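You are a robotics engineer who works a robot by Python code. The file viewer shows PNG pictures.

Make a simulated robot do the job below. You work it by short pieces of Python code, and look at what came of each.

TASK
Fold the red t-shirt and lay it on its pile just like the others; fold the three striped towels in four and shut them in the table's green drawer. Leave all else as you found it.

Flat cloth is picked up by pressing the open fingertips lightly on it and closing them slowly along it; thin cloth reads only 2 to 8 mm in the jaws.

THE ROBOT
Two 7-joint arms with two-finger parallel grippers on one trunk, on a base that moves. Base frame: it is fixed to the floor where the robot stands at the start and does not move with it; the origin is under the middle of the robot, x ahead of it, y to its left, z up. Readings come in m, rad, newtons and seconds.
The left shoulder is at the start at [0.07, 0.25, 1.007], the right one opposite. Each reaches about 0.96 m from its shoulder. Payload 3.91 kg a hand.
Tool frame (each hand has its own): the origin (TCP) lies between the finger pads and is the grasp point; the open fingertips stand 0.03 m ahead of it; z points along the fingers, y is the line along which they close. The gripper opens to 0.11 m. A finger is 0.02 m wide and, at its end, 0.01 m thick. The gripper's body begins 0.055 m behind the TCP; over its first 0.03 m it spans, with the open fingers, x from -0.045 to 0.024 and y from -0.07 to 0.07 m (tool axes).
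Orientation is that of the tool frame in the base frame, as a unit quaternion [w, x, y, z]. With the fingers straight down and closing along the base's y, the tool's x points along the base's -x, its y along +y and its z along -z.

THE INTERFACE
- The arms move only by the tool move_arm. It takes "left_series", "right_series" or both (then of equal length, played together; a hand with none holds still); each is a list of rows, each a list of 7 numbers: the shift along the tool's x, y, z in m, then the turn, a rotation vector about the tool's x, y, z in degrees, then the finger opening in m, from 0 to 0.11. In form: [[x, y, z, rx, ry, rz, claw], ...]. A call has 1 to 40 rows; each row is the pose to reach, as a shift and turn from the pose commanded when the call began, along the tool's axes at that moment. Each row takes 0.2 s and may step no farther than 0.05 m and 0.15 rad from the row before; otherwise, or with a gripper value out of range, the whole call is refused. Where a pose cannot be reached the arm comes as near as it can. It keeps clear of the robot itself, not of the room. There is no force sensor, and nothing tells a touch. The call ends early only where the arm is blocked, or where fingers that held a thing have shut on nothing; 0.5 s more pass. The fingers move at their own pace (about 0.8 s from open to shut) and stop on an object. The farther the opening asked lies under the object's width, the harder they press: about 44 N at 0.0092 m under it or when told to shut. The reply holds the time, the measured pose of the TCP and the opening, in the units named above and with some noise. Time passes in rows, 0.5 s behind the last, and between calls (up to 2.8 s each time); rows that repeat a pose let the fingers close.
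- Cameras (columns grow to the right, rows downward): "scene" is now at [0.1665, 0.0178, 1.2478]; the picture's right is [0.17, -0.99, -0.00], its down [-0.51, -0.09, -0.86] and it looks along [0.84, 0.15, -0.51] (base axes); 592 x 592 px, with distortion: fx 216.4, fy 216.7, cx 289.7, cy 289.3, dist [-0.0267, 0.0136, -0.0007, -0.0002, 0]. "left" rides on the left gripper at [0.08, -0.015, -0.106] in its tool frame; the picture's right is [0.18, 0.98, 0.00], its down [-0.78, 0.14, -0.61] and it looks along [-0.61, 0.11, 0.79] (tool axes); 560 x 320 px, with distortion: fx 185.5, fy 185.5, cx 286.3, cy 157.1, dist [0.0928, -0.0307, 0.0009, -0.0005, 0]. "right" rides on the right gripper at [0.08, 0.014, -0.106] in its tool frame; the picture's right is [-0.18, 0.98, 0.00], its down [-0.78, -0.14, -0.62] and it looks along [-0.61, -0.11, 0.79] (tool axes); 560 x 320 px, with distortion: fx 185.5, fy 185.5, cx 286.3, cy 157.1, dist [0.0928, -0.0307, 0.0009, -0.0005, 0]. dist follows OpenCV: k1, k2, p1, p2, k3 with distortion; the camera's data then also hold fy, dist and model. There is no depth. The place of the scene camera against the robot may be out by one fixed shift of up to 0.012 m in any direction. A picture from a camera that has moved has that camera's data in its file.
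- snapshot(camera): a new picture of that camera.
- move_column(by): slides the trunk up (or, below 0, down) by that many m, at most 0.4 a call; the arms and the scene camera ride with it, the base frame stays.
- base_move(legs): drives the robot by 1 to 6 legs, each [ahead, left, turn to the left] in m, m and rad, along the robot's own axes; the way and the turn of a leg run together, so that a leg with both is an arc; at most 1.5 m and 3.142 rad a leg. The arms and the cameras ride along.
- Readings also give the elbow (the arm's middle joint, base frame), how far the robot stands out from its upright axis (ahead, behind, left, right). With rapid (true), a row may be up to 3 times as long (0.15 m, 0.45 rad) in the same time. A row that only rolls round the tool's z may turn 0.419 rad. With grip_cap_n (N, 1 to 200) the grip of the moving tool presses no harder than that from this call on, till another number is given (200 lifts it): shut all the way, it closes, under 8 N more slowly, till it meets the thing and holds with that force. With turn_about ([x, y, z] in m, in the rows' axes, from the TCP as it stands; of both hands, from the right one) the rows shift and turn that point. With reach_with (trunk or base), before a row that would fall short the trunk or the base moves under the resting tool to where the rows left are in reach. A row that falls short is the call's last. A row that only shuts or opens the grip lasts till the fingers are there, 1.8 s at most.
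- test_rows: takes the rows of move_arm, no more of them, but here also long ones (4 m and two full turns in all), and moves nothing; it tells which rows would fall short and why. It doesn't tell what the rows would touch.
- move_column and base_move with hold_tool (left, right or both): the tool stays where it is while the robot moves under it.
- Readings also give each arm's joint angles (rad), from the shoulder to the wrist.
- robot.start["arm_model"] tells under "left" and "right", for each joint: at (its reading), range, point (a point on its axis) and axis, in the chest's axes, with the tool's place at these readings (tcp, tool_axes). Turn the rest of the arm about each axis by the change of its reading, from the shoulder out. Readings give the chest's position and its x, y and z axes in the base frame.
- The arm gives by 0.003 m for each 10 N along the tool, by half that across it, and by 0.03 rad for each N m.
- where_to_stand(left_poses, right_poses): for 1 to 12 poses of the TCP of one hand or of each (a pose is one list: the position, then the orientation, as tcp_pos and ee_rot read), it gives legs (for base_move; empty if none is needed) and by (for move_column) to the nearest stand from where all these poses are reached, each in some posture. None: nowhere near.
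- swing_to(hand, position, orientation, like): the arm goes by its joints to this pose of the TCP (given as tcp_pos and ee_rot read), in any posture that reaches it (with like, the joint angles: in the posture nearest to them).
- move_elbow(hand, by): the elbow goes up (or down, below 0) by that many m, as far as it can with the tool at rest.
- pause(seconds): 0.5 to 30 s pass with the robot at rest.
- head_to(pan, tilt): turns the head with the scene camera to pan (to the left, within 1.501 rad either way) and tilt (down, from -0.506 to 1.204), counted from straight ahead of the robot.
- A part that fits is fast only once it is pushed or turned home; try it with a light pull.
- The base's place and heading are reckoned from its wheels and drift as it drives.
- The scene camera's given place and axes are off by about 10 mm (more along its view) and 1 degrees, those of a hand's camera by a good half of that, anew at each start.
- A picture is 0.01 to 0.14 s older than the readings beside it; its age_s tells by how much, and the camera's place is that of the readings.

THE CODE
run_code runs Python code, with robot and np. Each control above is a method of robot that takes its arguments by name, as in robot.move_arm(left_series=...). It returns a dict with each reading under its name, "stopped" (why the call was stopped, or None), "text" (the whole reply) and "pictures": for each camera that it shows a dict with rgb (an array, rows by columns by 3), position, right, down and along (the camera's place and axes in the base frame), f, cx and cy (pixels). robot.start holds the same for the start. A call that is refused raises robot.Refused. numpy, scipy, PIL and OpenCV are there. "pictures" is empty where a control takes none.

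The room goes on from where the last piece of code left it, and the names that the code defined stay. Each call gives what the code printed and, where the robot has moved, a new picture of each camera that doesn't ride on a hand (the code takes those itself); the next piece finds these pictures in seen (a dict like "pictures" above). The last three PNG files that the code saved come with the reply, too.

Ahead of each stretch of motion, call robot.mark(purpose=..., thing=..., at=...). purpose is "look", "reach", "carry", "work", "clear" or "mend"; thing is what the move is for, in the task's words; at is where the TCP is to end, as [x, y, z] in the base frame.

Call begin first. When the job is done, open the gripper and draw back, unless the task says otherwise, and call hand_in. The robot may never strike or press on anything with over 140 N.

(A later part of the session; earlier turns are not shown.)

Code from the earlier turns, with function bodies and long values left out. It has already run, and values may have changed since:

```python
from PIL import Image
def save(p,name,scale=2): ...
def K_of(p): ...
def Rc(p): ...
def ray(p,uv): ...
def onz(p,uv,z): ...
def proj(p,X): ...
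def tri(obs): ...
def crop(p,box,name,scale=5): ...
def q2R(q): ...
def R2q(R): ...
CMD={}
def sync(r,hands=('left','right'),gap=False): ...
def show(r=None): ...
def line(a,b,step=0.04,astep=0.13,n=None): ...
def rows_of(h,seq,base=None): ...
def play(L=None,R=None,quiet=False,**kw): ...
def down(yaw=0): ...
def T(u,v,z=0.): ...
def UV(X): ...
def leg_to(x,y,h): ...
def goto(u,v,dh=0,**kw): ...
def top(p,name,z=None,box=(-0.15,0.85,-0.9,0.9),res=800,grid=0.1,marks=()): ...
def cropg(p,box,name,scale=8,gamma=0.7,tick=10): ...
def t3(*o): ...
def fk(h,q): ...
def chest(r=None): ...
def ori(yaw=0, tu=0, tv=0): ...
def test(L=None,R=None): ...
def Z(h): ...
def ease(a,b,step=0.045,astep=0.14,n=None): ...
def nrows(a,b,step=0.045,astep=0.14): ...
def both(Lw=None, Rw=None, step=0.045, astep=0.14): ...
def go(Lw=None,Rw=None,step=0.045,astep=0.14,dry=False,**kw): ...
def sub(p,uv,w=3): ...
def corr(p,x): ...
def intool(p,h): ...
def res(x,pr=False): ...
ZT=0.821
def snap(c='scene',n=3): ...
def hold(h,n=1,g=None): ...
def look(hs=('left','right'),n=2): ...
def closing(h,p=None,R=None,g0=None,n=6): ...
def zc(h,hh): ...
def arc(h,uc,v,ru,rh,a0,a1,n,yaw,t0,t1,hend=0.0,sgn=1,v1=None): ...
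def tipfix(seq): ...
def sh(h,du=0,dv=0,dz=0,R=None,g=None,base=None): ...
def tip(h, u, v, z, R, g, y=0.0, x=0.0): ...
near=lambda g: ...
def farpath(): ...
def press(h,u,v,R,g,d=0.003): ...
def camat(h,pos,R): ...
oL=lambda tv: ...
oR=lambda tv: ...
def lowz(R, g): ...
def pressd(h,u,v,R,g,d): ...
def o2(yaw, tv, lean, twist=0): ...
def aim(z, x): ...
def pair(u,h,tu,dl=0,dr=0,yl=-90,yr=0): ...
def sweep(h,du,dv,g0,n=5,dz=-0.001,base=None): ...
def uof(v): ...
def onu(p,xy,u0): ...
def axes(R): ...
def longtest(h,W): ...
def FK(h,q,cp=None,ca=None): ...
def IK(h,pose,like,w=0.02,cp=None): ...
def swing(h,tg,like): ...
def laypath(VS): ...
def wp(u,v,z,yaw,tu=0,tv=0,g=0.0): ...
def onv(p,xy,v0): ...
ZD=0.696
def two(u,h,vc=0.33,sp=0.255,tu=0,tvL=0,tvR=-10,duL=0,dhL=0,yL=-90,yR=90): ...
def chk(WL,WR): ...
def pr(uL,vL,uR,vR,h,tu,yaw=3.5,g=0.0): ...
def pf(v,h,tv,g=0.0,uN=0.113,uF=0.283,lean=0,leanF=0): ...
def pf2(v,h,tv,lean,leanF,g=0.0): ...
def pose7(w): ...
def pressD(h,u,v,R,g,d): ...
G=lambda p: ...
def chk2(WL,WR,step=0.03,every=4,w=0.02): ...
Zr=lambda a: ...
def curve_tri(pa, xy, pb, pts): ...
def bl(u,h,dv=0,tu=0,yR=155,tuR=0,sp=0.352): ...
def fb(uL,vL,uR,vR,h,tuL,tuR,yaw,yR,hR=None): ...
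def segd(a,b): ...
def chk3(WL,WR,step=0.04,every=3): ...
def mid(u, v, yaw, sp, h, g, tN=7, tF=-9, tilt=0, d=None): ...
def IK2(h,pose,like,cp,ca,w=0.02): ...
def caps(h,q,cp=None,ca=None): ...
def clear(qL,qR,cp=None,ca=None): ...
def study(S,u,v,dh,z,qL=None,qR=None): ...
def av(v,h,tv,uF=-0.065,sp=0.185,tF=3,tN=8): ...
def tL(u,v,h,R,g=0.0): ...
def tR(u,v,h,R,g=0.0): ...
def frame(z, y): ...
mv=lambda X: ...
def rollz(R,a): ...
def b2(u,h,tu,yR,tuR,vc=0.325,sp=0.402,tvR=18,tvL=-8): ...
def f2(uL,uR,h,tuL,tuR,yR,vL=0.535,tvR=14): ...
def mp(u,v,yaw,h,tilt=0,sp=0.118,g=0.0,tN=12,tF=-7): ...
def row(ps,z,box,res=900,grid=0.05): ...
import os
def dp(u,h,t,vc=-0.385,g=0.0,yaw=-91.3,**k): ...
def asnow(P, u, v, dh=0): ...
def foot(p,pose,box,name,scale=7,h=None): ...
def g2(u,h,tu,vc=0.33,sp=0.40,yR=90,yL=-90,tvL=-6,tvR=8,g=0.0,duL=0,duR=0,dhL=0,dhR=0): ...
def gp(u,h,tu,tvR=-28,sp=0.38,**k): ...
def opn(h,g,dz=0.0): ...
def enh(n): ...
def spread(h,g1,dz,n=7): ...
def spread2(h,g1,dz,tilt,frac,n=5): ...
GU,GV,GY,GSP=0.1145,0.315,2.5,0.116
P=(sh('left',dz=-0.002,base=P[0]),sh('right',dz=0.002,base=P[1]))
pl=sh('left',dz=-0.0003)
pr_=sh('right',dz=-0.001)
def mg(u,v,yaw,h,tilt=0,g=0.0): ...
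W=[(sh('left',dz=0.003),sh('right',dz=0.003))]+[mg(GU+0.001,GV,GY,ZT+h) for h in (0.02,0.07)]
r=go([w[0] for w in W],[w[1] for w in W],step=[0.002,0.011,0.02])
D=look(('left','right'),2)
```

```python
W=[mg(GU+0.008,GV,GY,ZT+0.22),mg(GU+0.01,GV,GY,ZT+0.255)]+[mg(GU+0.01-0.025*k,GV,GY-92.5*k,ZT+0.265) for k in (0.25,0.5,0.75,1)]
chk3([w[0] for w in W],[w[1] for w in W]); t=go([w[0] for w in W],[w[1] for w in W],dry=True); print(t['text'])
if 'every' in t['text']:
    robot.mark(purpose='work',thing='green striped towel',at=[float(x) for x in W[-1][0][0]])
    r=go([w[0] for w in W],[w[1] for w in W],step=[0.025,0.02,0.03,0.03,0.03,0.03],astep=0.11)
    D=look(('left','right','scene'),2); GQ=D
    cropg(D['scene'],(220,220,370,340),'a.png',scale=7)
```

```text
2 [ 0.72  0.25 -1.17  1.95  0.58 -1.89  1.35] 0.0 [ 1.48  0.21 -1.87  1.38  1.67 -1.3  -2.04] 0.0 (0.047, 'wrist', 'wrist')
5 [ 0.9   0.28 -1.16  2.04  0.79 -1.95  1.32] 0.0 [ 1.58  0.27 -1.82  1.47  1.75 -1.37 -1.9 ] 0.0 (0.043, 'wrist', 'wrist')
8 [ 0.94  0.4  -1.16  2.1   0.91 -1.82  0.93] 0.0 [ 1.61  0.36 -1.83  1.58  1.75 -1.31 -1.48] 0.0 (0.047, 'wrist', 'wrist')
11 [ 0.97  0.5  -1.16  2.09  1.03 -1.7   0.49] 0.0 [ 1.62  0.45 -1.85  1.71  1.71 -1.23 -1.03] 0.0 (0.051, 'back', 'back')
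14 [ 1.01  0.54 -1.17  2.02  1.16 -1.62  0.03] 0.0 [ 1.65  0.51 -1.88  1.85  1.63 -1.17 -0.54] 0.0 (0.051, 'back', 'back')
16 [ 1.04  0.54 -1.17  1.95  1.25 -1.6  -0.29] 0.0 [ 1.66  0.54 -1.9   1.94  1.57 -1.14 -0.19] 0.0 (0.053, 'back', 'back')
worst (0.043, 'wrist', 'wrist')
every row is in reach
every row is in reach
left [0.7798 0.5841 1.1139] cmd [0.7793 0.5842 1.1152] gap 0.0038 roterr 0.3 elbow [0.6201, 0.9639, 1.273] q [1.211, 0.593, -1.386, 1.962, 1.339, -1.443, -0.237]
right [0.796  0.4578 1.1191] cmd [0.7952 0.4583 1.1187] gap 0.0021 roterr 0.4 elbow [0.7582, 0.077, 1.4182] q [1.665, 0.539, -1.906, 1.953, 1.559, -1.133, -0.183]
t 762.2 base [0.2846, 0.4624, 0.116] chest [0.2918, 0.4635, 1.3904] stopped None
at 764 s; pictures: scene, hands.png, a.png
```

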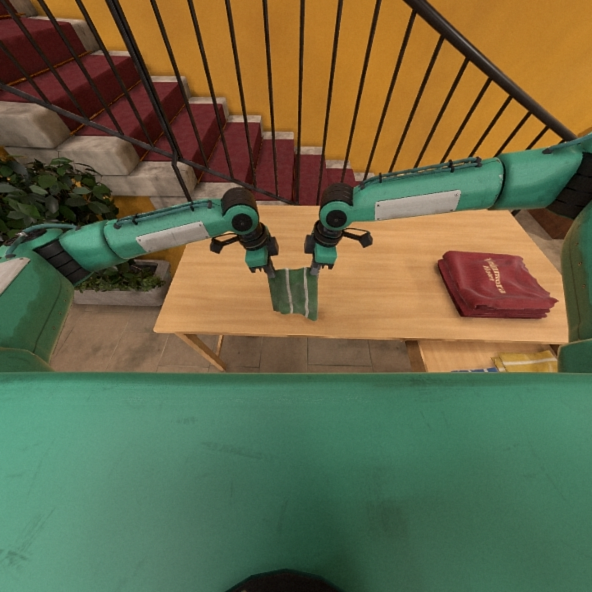

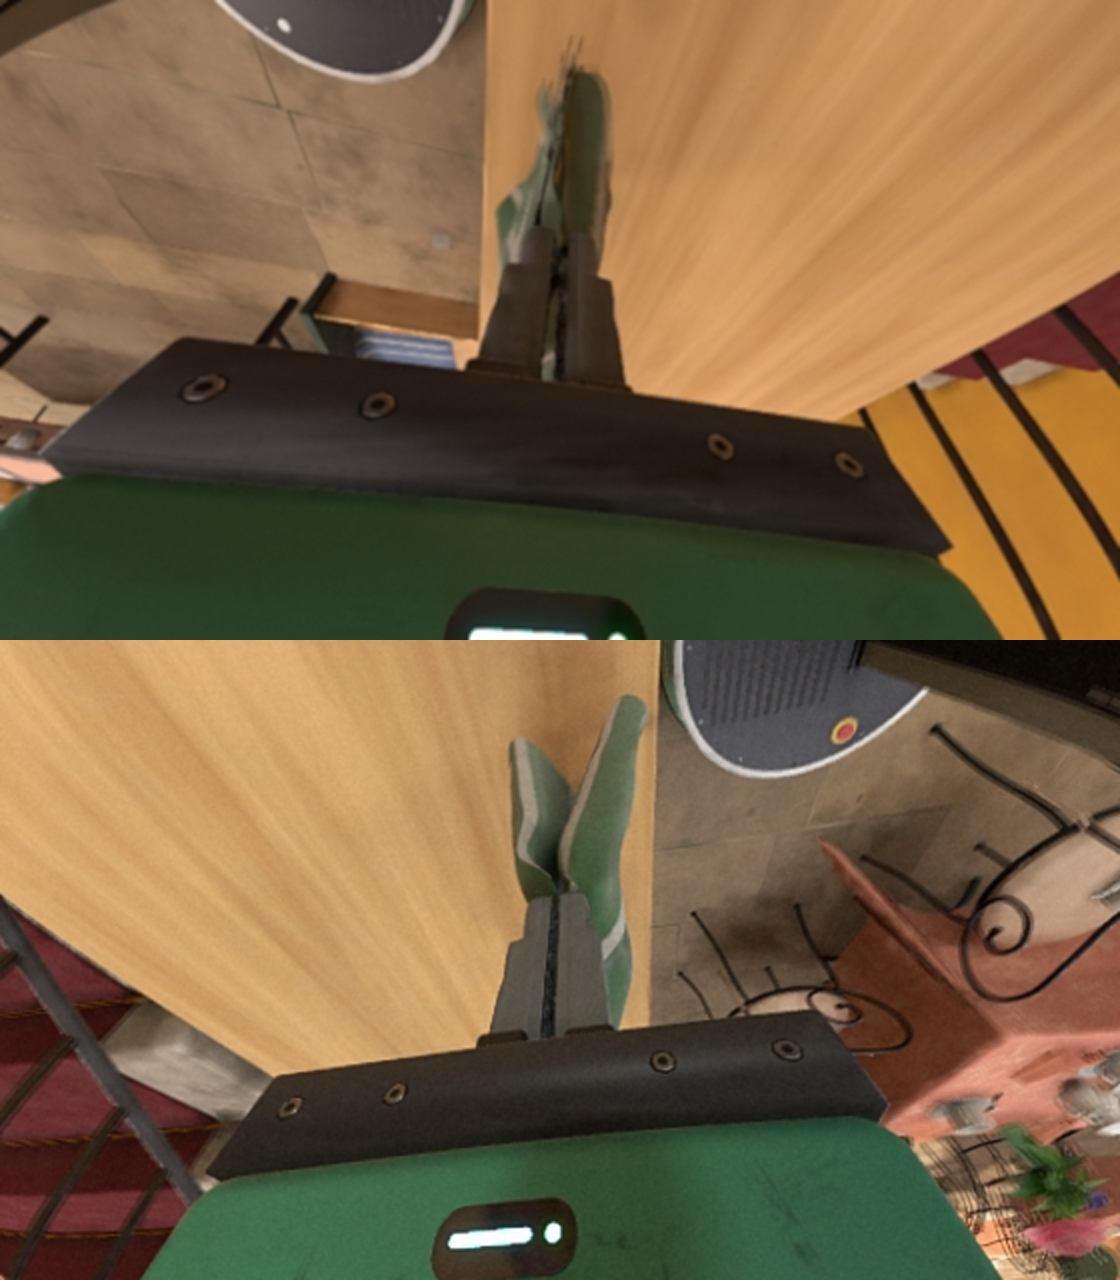

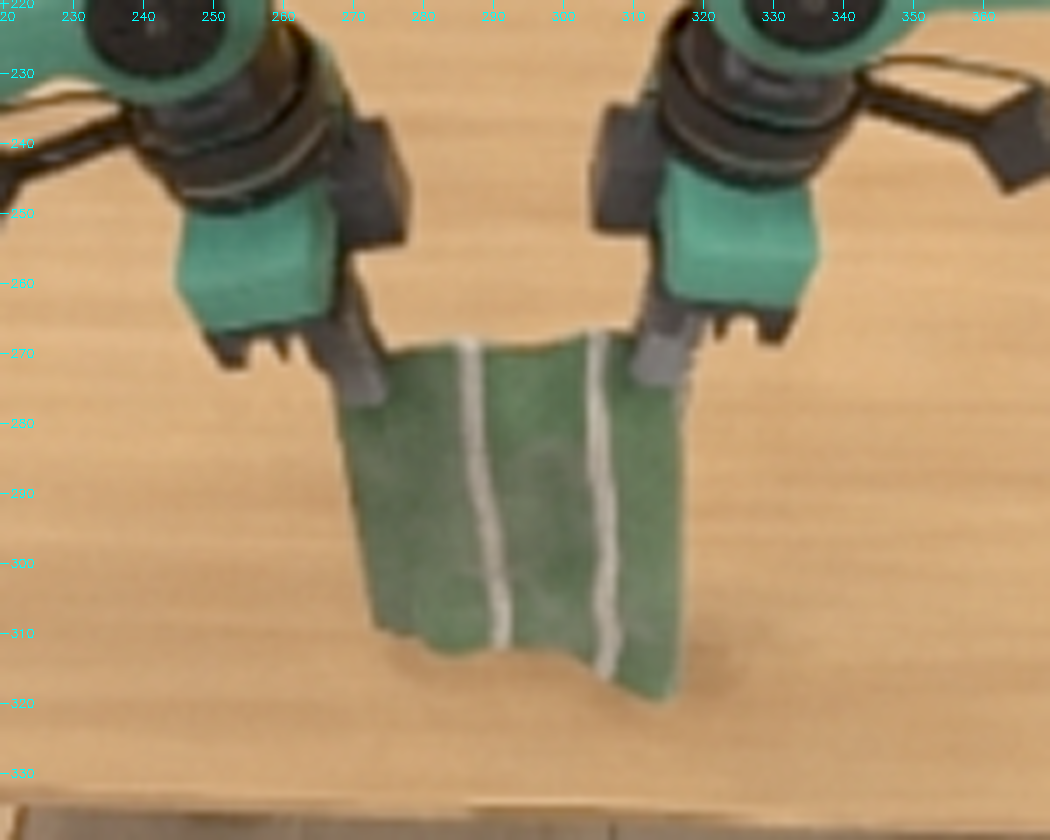

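```python
robot.mark(purpose='carry',thing='green striped towel',at=[float(x) for x in mg(-0.26,-0.243,-90,ZD+0.035,tilt=8)[0][0]])
r=goto(-0.645,-0.24)
show()
D=look(('left','right','scene'),1)
D=look(('left','right','scene'),2); GQ2=D
ps=[D['left'],D['right'],D['scene']]
Image.fromarray(np.vstack([row(ps,ZT,(-0.06,0.06,-0.5,-0.05),res=1000),row(ps,ZD+0.079,(-0.36,-0.0,-0.5,-0.05),res=1000),row(ps,ZD+0.004,(-0.36,0.04,-0.5,-0.05),res=1000)])).save('a.png'); os.remove('t.png')
cropg(D['scene'],(220,220,370,340),'b.png',scale=7)
print([UV(CMD[h][0]+CMD[h][1].apply([0,0,0.03])) for h in CMD])
```

```text
base uv [-0.6479 -0.2315  0.    ] -0.0040000000000000036
left [0.6104 0.0076 1.1142] cmd [0.6104 0.0076 1.1142] gap 0.0038 roterr 0.0 elbow [0.451, 0.387, 1.2731] q [1.211, 0.593, -1.386, 1.962, 1.337, -1.443, -0.236]
right [ 0.6264 -0.1188  1.119 ] cmd [ 0.6264 -0.1188  1.119 ] gap 0.0021 roterr 0.0 elbow [0.5901, -0.4981, 1.4169] q [1.665, 0.538, -1.904, 1.953, 1.56, -1.136, -0.178]
t 767.7 base [0.1146, -0.1161, 0.122] chest [0.1226, -0.1139, 1.3904] stopped None
[array([-0.1405, -0.1778,  1.085 ]), array([-0.1405, -0.2943,  1.0893])]
at 769 s; pictures: scene, hands.png, a.png, b.png
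```

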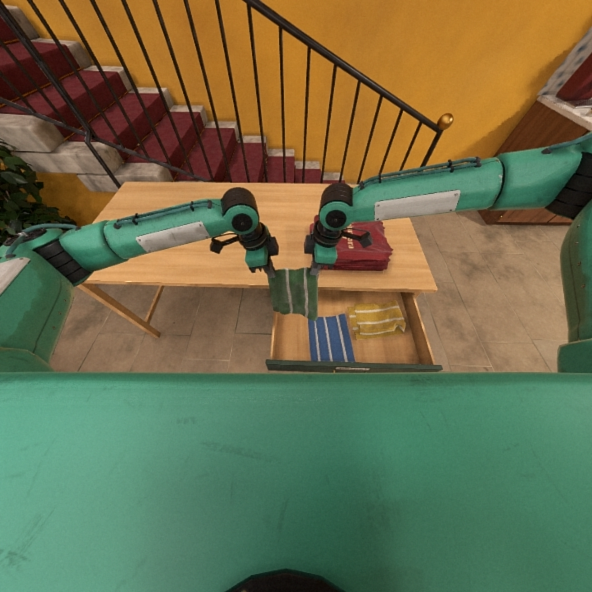

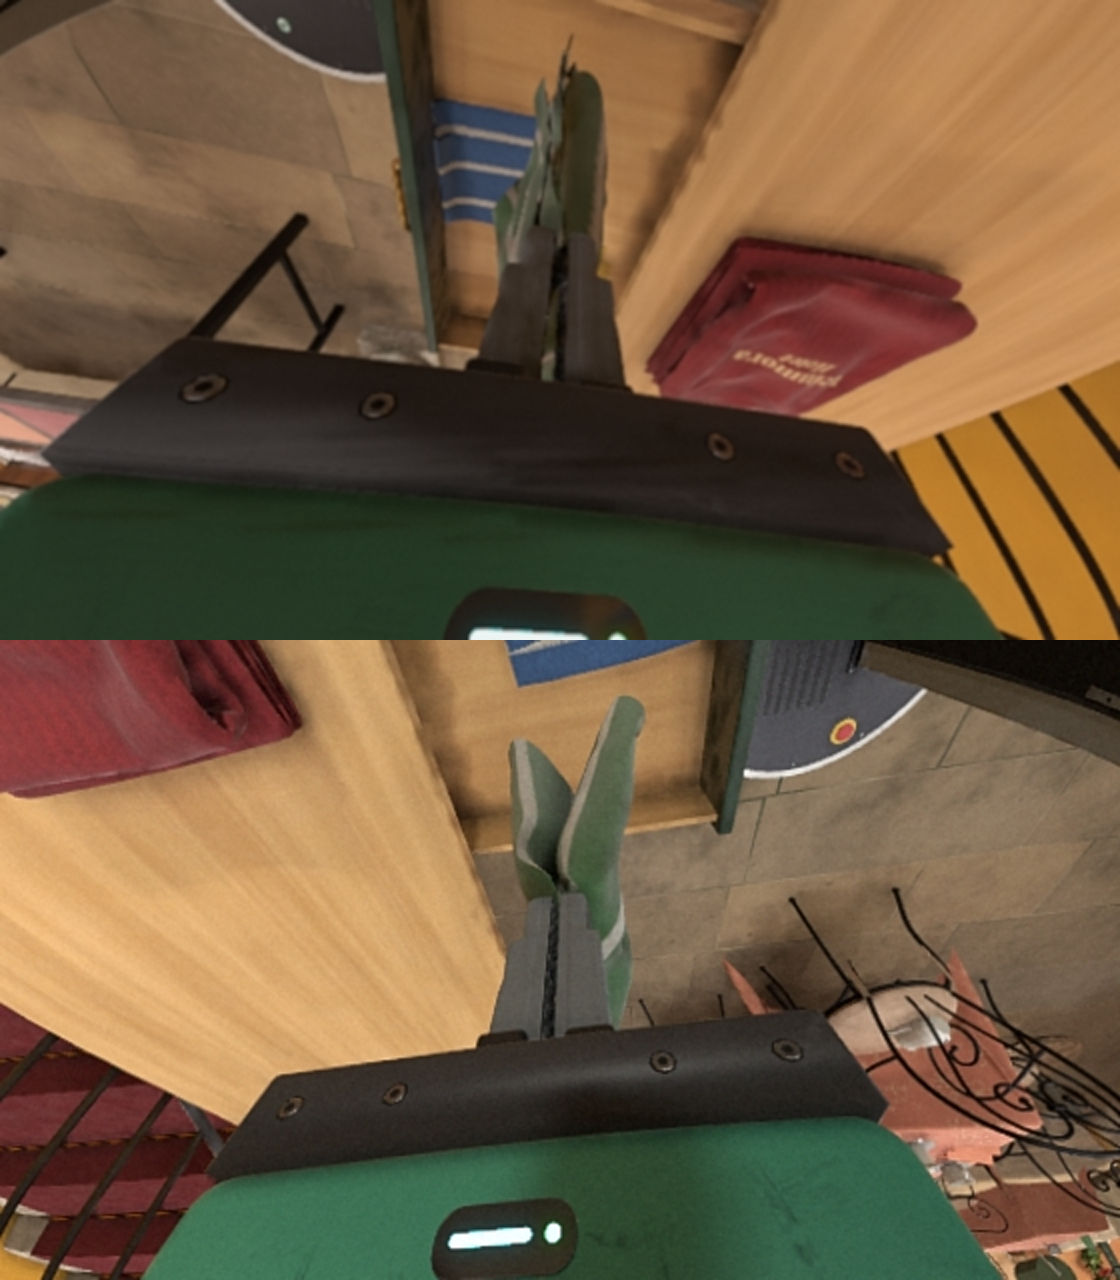

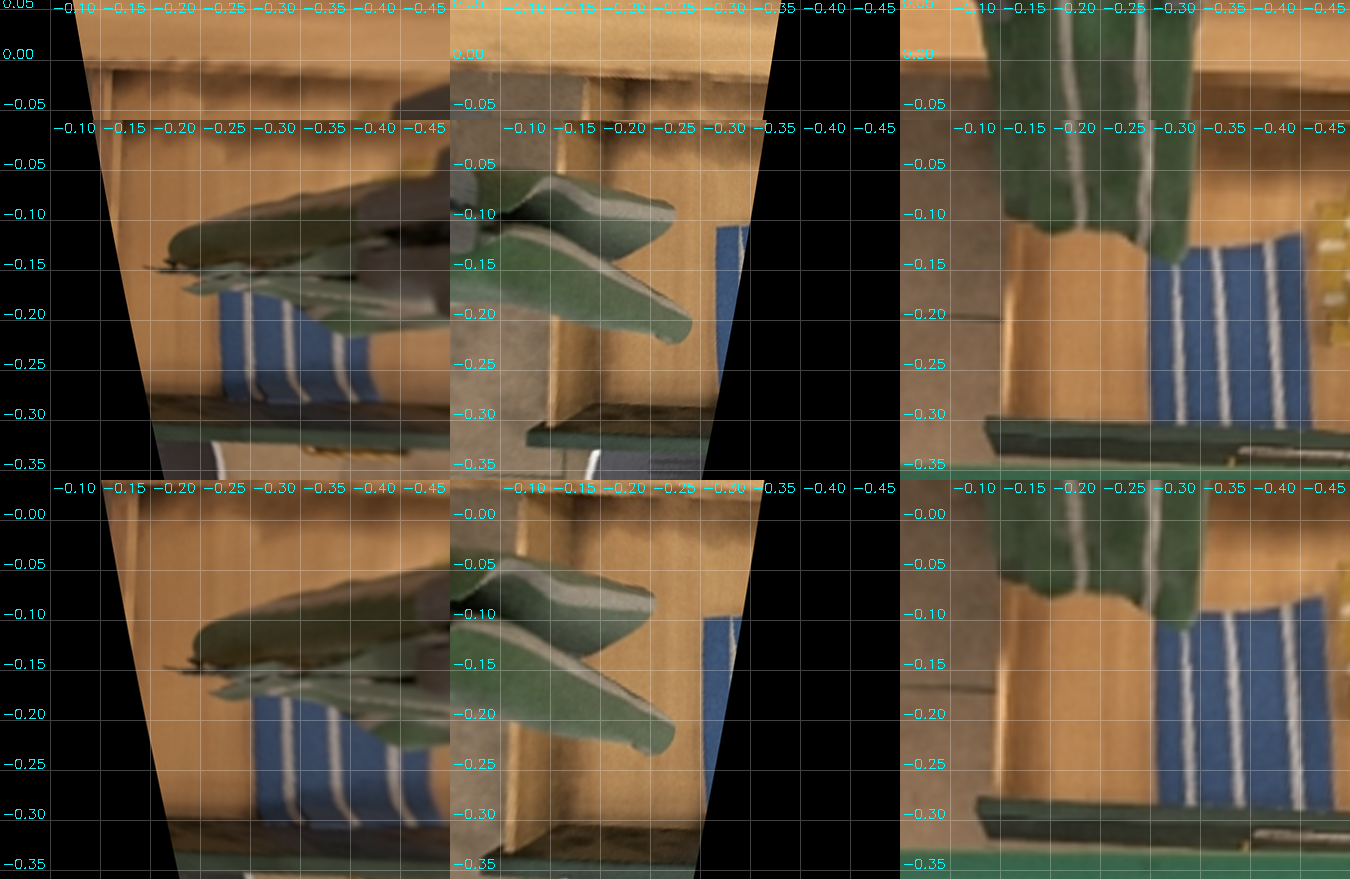

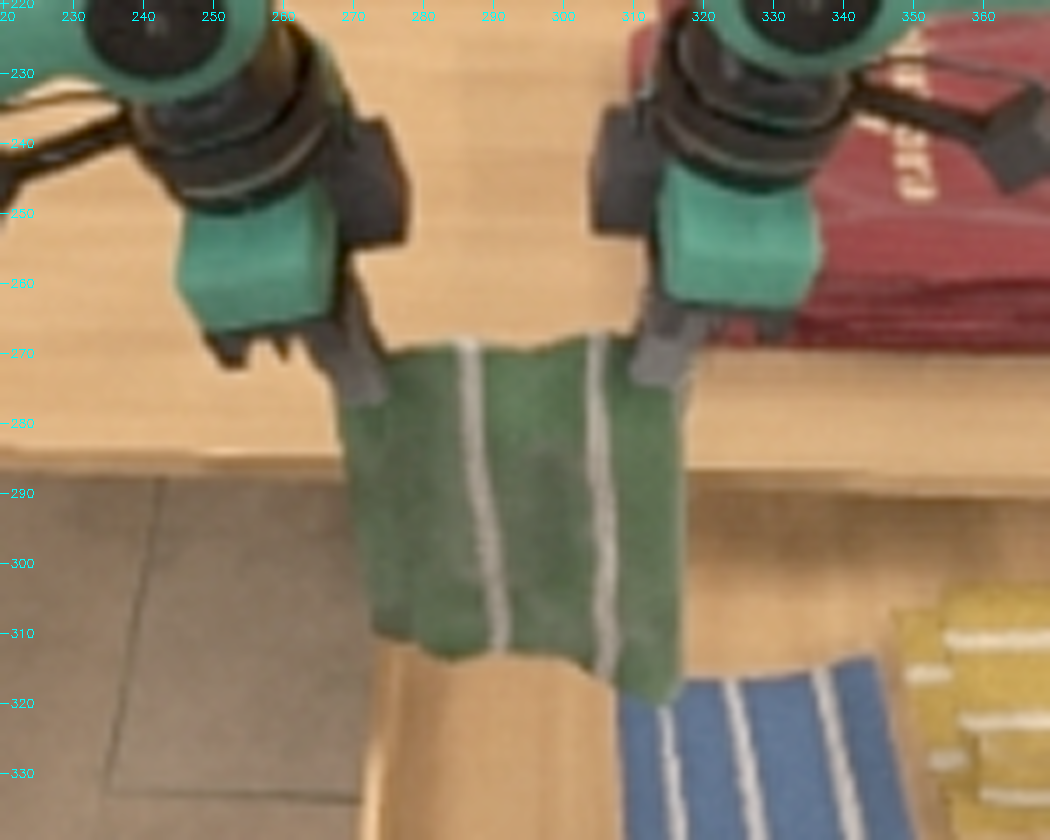

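```python
t3((D['scene'],(315,320)),(D['right'],(315,28.5)))
t3((D['scene'],(273,310)),(D['left'],(285.5,17.5)))
t3((D['scene'],(273,310)),(D['left'],(281,26)))
t3((D['scene'],(280,312)),(D['left'],(271,39)))
cropg(D['left'],(235,5,320,135),'a.png',scale=8)
cropg(D['right'],(240,15,335,145),'b.png',scale=8)
```

```text
[-0.1967 -0.315   0.8916] [array([0.4, 0.3]), array([-0.6,  1.5])]
[-0.1471 -0.1659  0.8768] [array([ 0.2, -0.2]), array([-0.3, -0.8])]
[-0.1531 -0.1694  0.8923] [array([ 0.8, -0.7]), array([-1.2, -3.3])]
[-0.1625 -0.1914  0.8894] [array([-0.,  0.]), array([0. , 0.1])]
at 769 s; pictures: a.png, b.png
```

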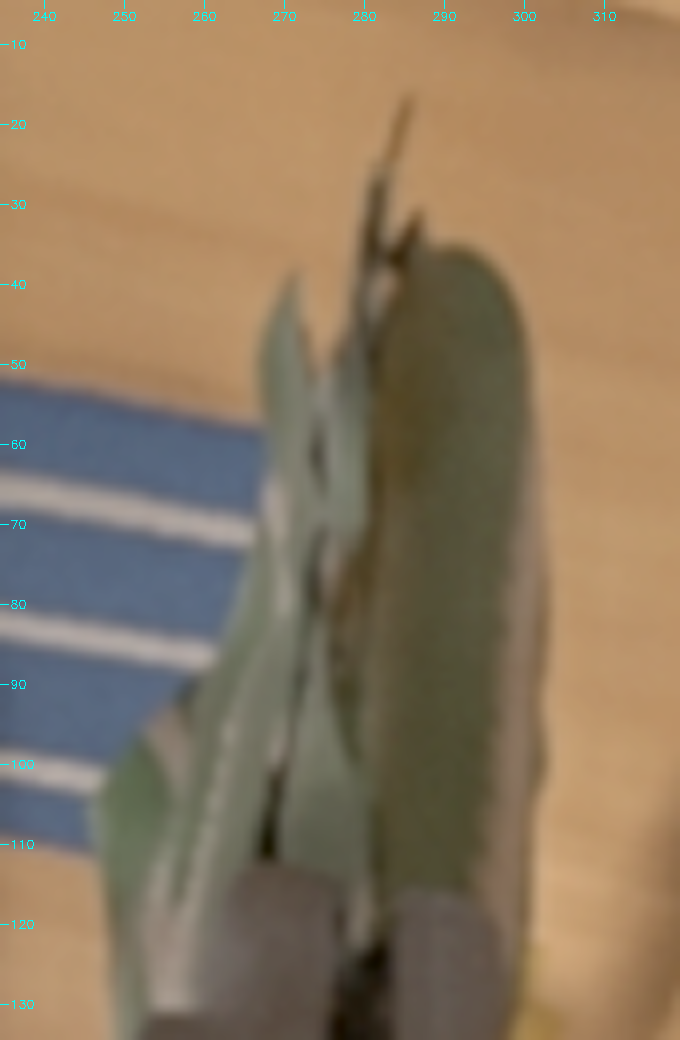

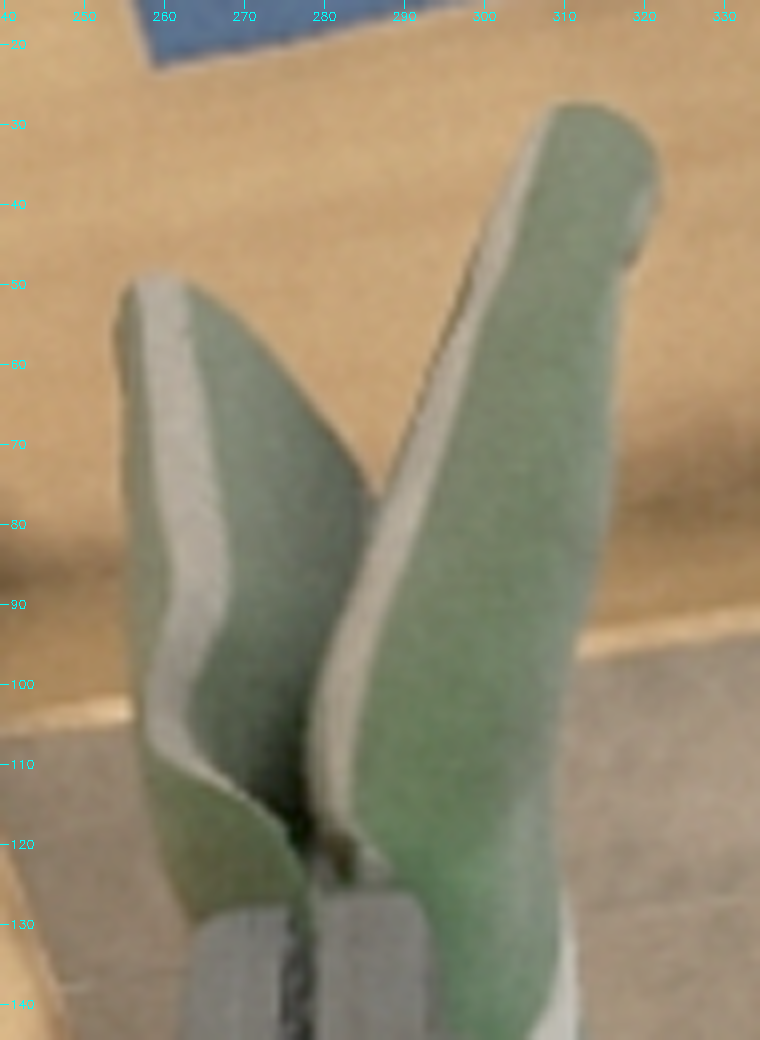

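```python
def dg(u,h,t,g=0.0): return mg(u,-0.254-0.024*u,-91.4,ZD+h,tilt=t,g=g)
W=[dg(-0.078,0.33,10),dg(-0.06,0.26,17),dg(-0.032,0.206,18),dg(-0.078,0.193,16),dg(-0.123,0.174,13),dg(-0.163,0.148,11)]
W2=[dg(-0.225,0.088,9),dg(-0.272,0.034,8)]
chk3([w[0] for w in W+W2],[w[1] for w in W+W2])
t=go([w[0] for w in W+W2],[w[1] for w in W+W2],dry=True); print(t['text'])
if 'every' in t['text']:
    r=go([w[0] for w in W],[w[1] for w in W],step=[0.03,0.025,0.016,0.014,0.017,0.017])
    D=look(('left','right','scene'),2)
    cropg(D['left'],(225,0,350,140),'a.png',scale=7)
    cropg(D['right'],(210,30,340,160),'b.png',scale=7)
```

```text
2 [ 1.16  0.53 -1.46  1.8   1.11 -1.28 -0.35] 0.0 [ 1.58  0.53 -1.98  1.84  1.3  -1.01 -0.16] 0.0 (0.053, 'back', 'back')
5 [ 1.04  0.48 -1.53  1.64  0.87 -1.07 -0.37] 0.0 [ 1.41  0.46 -2.04  1.68  1.   -0.87 -0.06] 0.0 (0.053, 'back', 'back')
8 [ 0.97  0.49 -1.56  1.65  0.82 -1.04 -0.33] 0.0 [ 1.34  0.46 -2.06  1.69  0.92 -0.86  0.  ] 0.0 (0.053, 'back', 'back')
11 [ 0.89  0.51 -1.6   1.73  0.77 -1.06 -0.25] 0.0 [ 1.27  0.47 -2.09  1.77  0.85 -0.89  0.09] 0.0 (0.053, 'back', 'back')
14 [ 0.79  0.52 -1.64  1.74  0.66 -1.02 -0.19] 0.0 [ 1.15  0.46 -2.11  1.78  0.72 -0.89  0.19] 0.0 (0.053, 'back', 'back')
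17 [ 0.64  0.49 -1.69  1.66  0.51 -0.93 -0.12] 0.0 [ 0.97  0.42 -2.14  1.7   0.55 -0.86  0.29] 0.0 (0.053, 'back', 'back')
worst (0.053, 'back', 'back')
every row is in reach
every row is in reach
left [ 0.5858 -0.0092  0.8727] cmd [ 0.5859 -0.0097  0.8727] gap 0.0038 roterr 0.3 elbow [0.4009, 0.3569, 1.156] q [0.855, 0.525, -1.599, 1.758, 0.73, -1.061, -0.227]
right [ 0.5989 -0.1352  0.8762] cmd [ 0.5987 -0.136   0.8762] gap 0.0021 roterr 0.1 elbow [0.5759, -0.477, 1.263] q [1.241, 0.471, -2.093, 1.796, 0.815, -0.894, 0.129]
t 774.1 base [0.1146, -0.116, 0.122] chest [0.1224, -0.1136, 1.3901] stopped None
at 774 s; pictures: scene, hands.png, a.png, b.png
```

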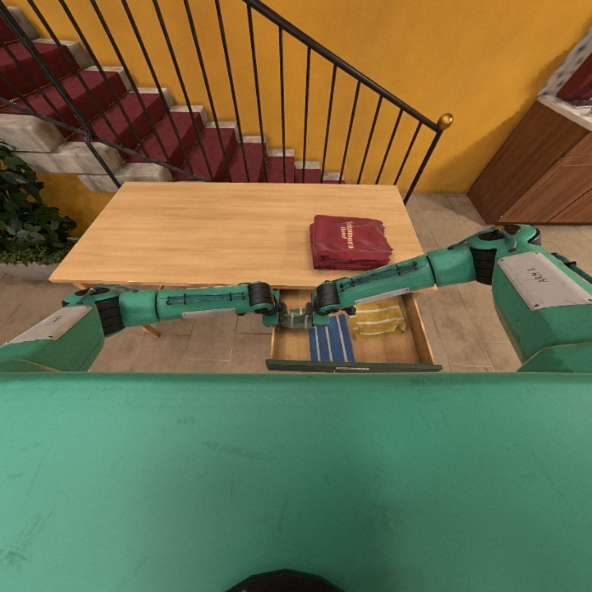

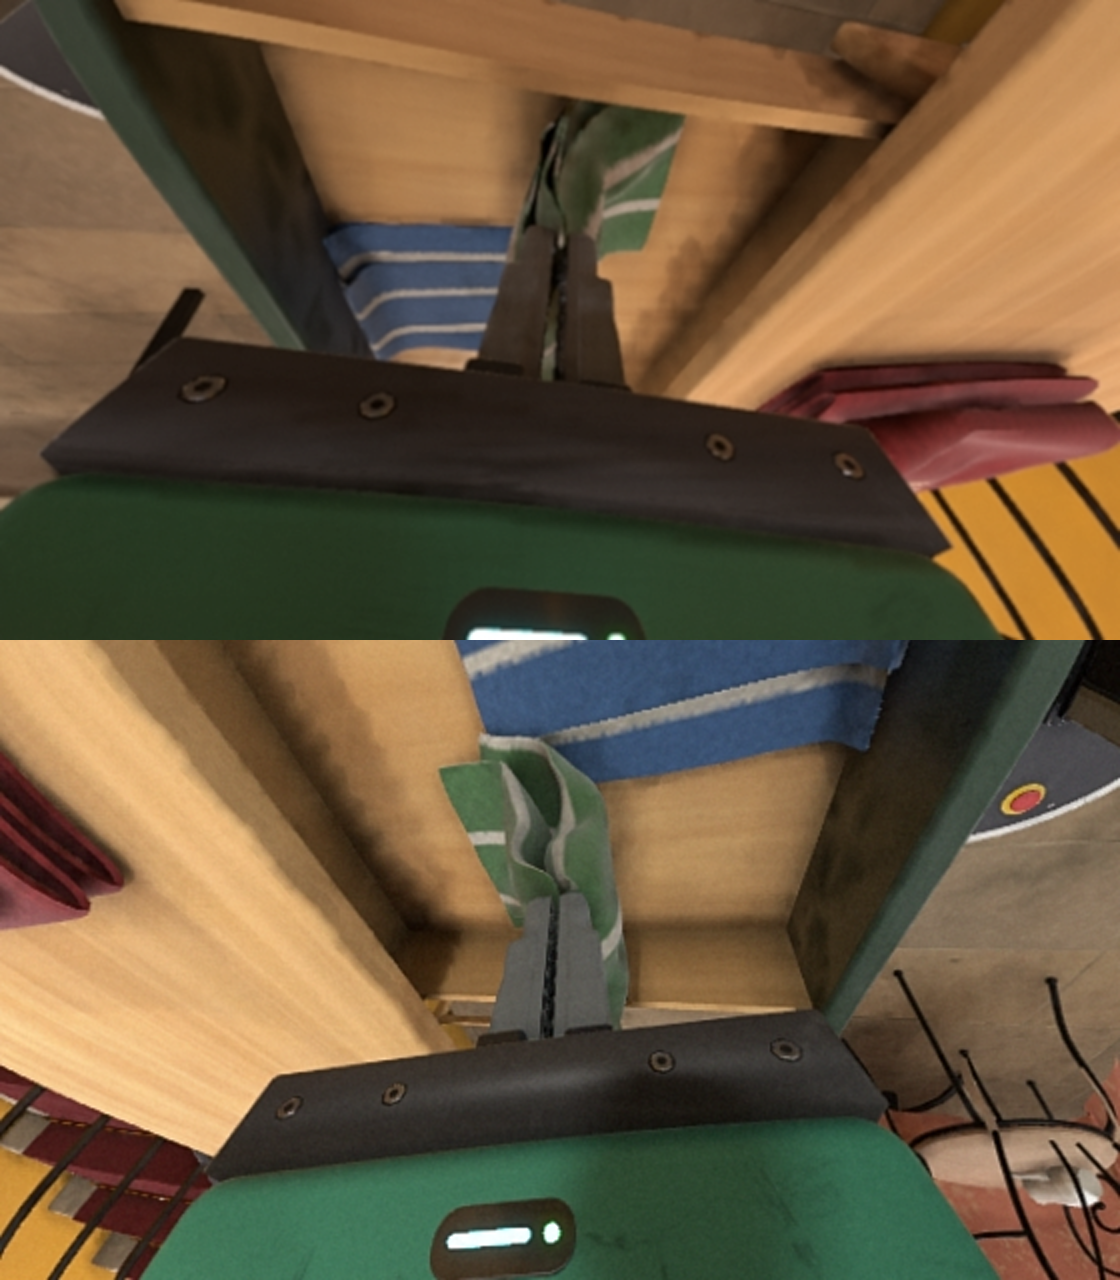

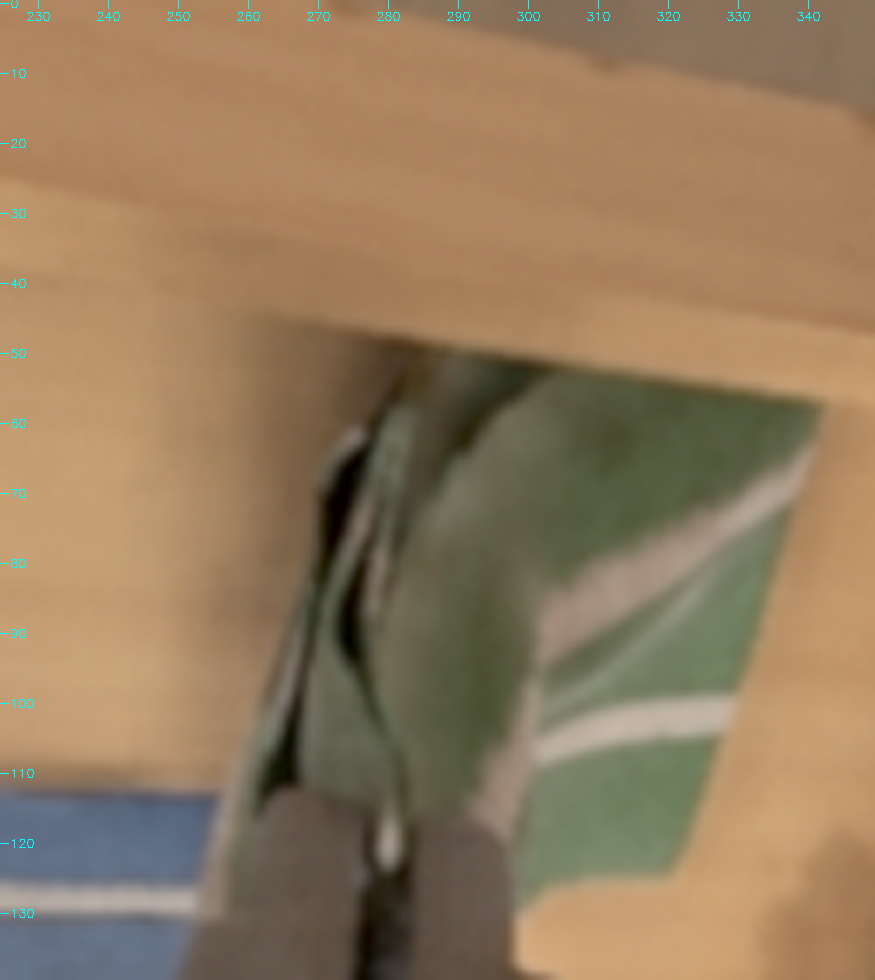

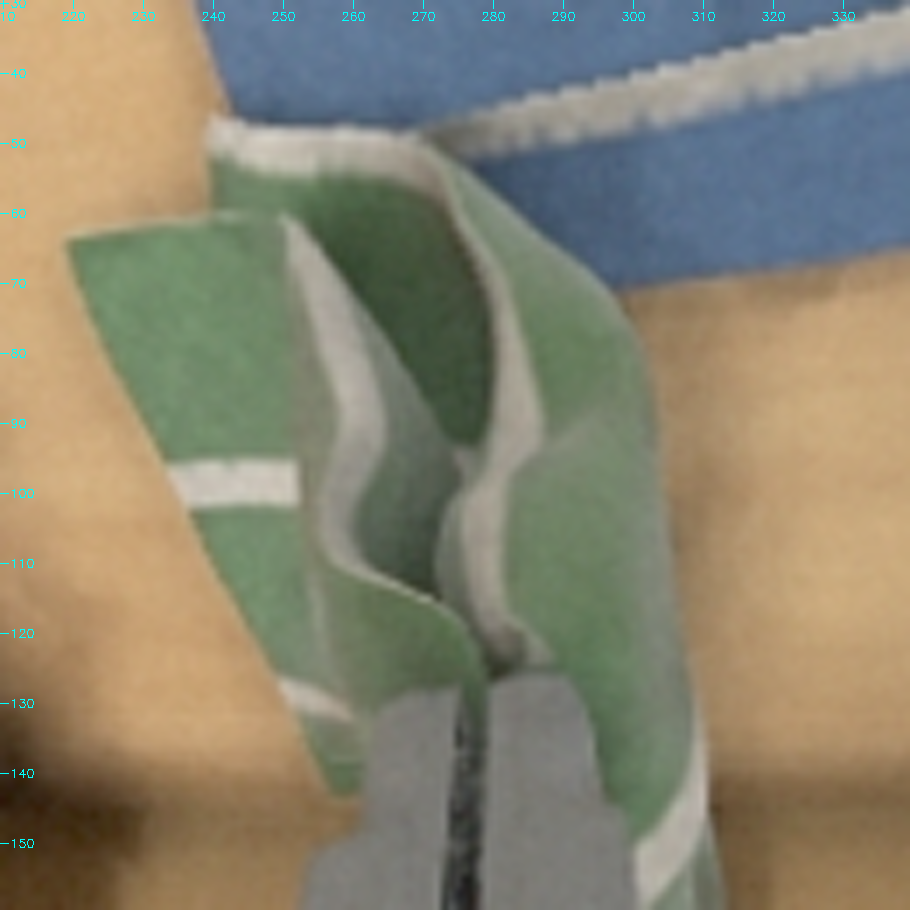

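```python
for p,xy in ((D['right'],(219,64)),(D['right'],(240,46)),(D['right'],(256,143)),(D['left'],(321,124)),(D['left'],(342,57))):
    print(UV(onz(p,xy,ZD+0.006)).round(3))
W2=[dg(-0.222,0.09,9),dg(-0.264,0.034,8)]
r=go([w[0] for w in W2],[w[1] for w in W2],step=[0.02,0.015])
D=look(('left','right','scene'),2)
```

```text
[[-0.053 -0.324  0.702]]
[[-0.093 -0.34   0.702]]
[[-0.057 -0.173  0.702]]
[[-0.049 -0.315  0.702]]
[[-0.058 -0.198  0.702]]
left [ 0.4871 -0.0198  0.7591] cmd [ 0.4869 -0.0199  0.7589] gap 0.0038 roterr 0.2 elbow [0.35, 0.3401, 1.1] q [0.646, 0.494, -1.686, 1.656, 0.522, -0.927, -0.134]
right [ 0.4998 -0.1446  0.763 ] cmd [ 0.4997 -0.1462  0.7624] gap 0.0021 roterr 0.2 elbow [0.5371, -0.462, 1.1752] q [0.984, 0.415, -2.152, 1.695, 0.557, -0.85, 0.29]
t 776.5 base [0.1146, -0.116, 0.122] chest [0.121, -0.1137, 1.3901] stopped None
at 777 s; pictures: scene, hands.png
```

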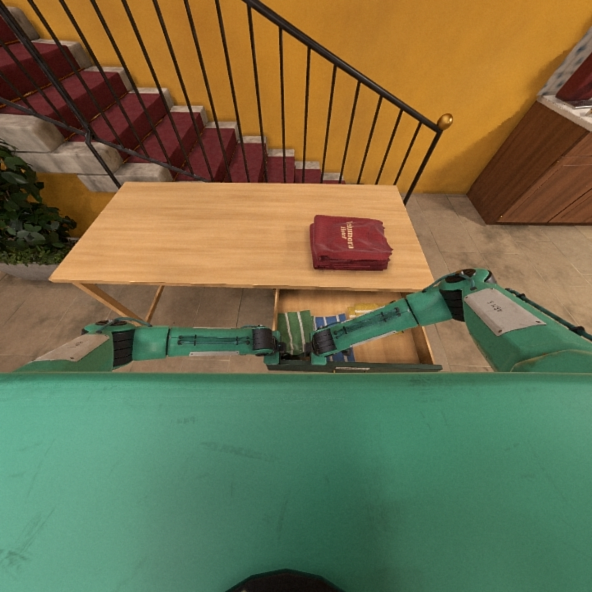

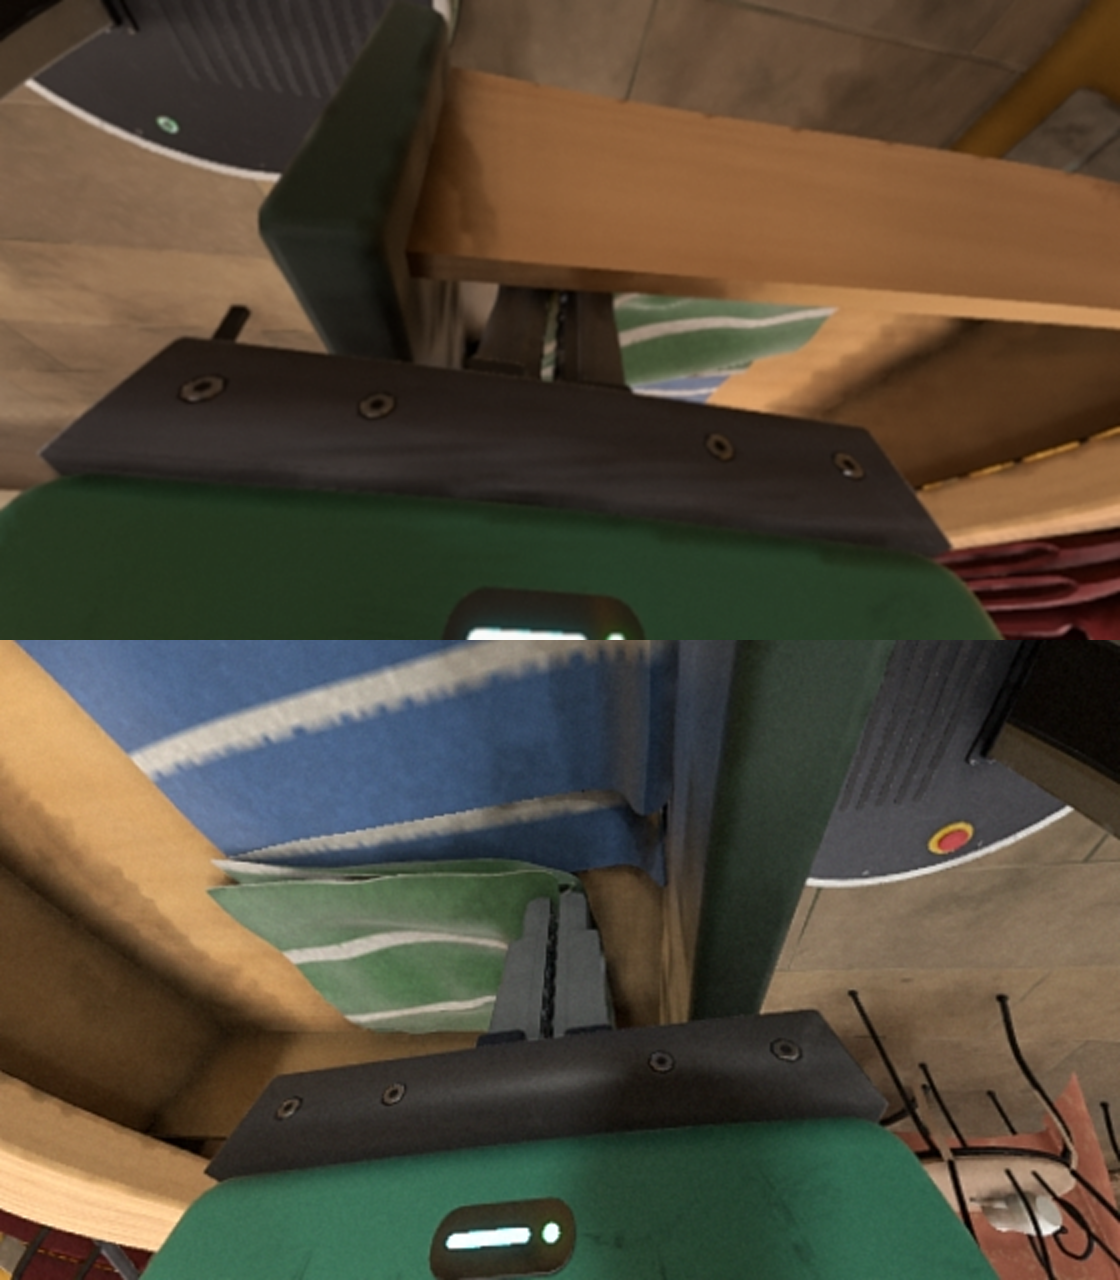

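```python
W3=[dg(-0.262,0.034,8,g=0.018),dg(-0.262,0.036,8,g=0.021),dg(-0.270,0.056,8,g=0.021),dg(-0.276,0.09,8,g=0.021),dg(-0.25,0.19,4,g=0.025)]
robot.mark(purpose='clear',thing='green striped towel',at=[float(x) for x in W3[-1][0][0]])
r=go([w[0] for w in W3],[w[1] for w in W3],step=[0.004,0.01,0.008,0.016,0.035])
D=look(('left','right','scene'),3); GE=D
cropg(D['scene'],(260,275,450,380),'a.png',scale=6)
Image.fromarray(row([D['left'],D['right']],ZD+0.008,(-0.36,0.02,-0.50,-0.12),res=1700)).save('c.png'); os.remove('t.png')
```

```text
left [ 0.5027 -0.0178  0.9152] cmd [ 0.5029 -0.0182  0.9152] gap 0.0238 roterr 0.3 elbow [0.3858, 0.3769, 1.1609] q [0.841, 0.586, -1.599, 1.998, 0.785, -1.211, -0.12]
right [ 0.5149 -0.1432  0.9188] cmd [ 0.5157 -0.1445  0.9186] gap 0.0241 roterr 0.2 elbow [0.5729, -0.4949, 1.2729] q [1.262, 0.52, -2.086, 2.035, 0.866, -1.016, 0.222]
t 779.3 base [0.1146, -0.116, 0.122] chest [0.122, -0.1132, 1.3903] stopped None
at 779 s; pictures: scene, hands.png, a.png, c.png
```

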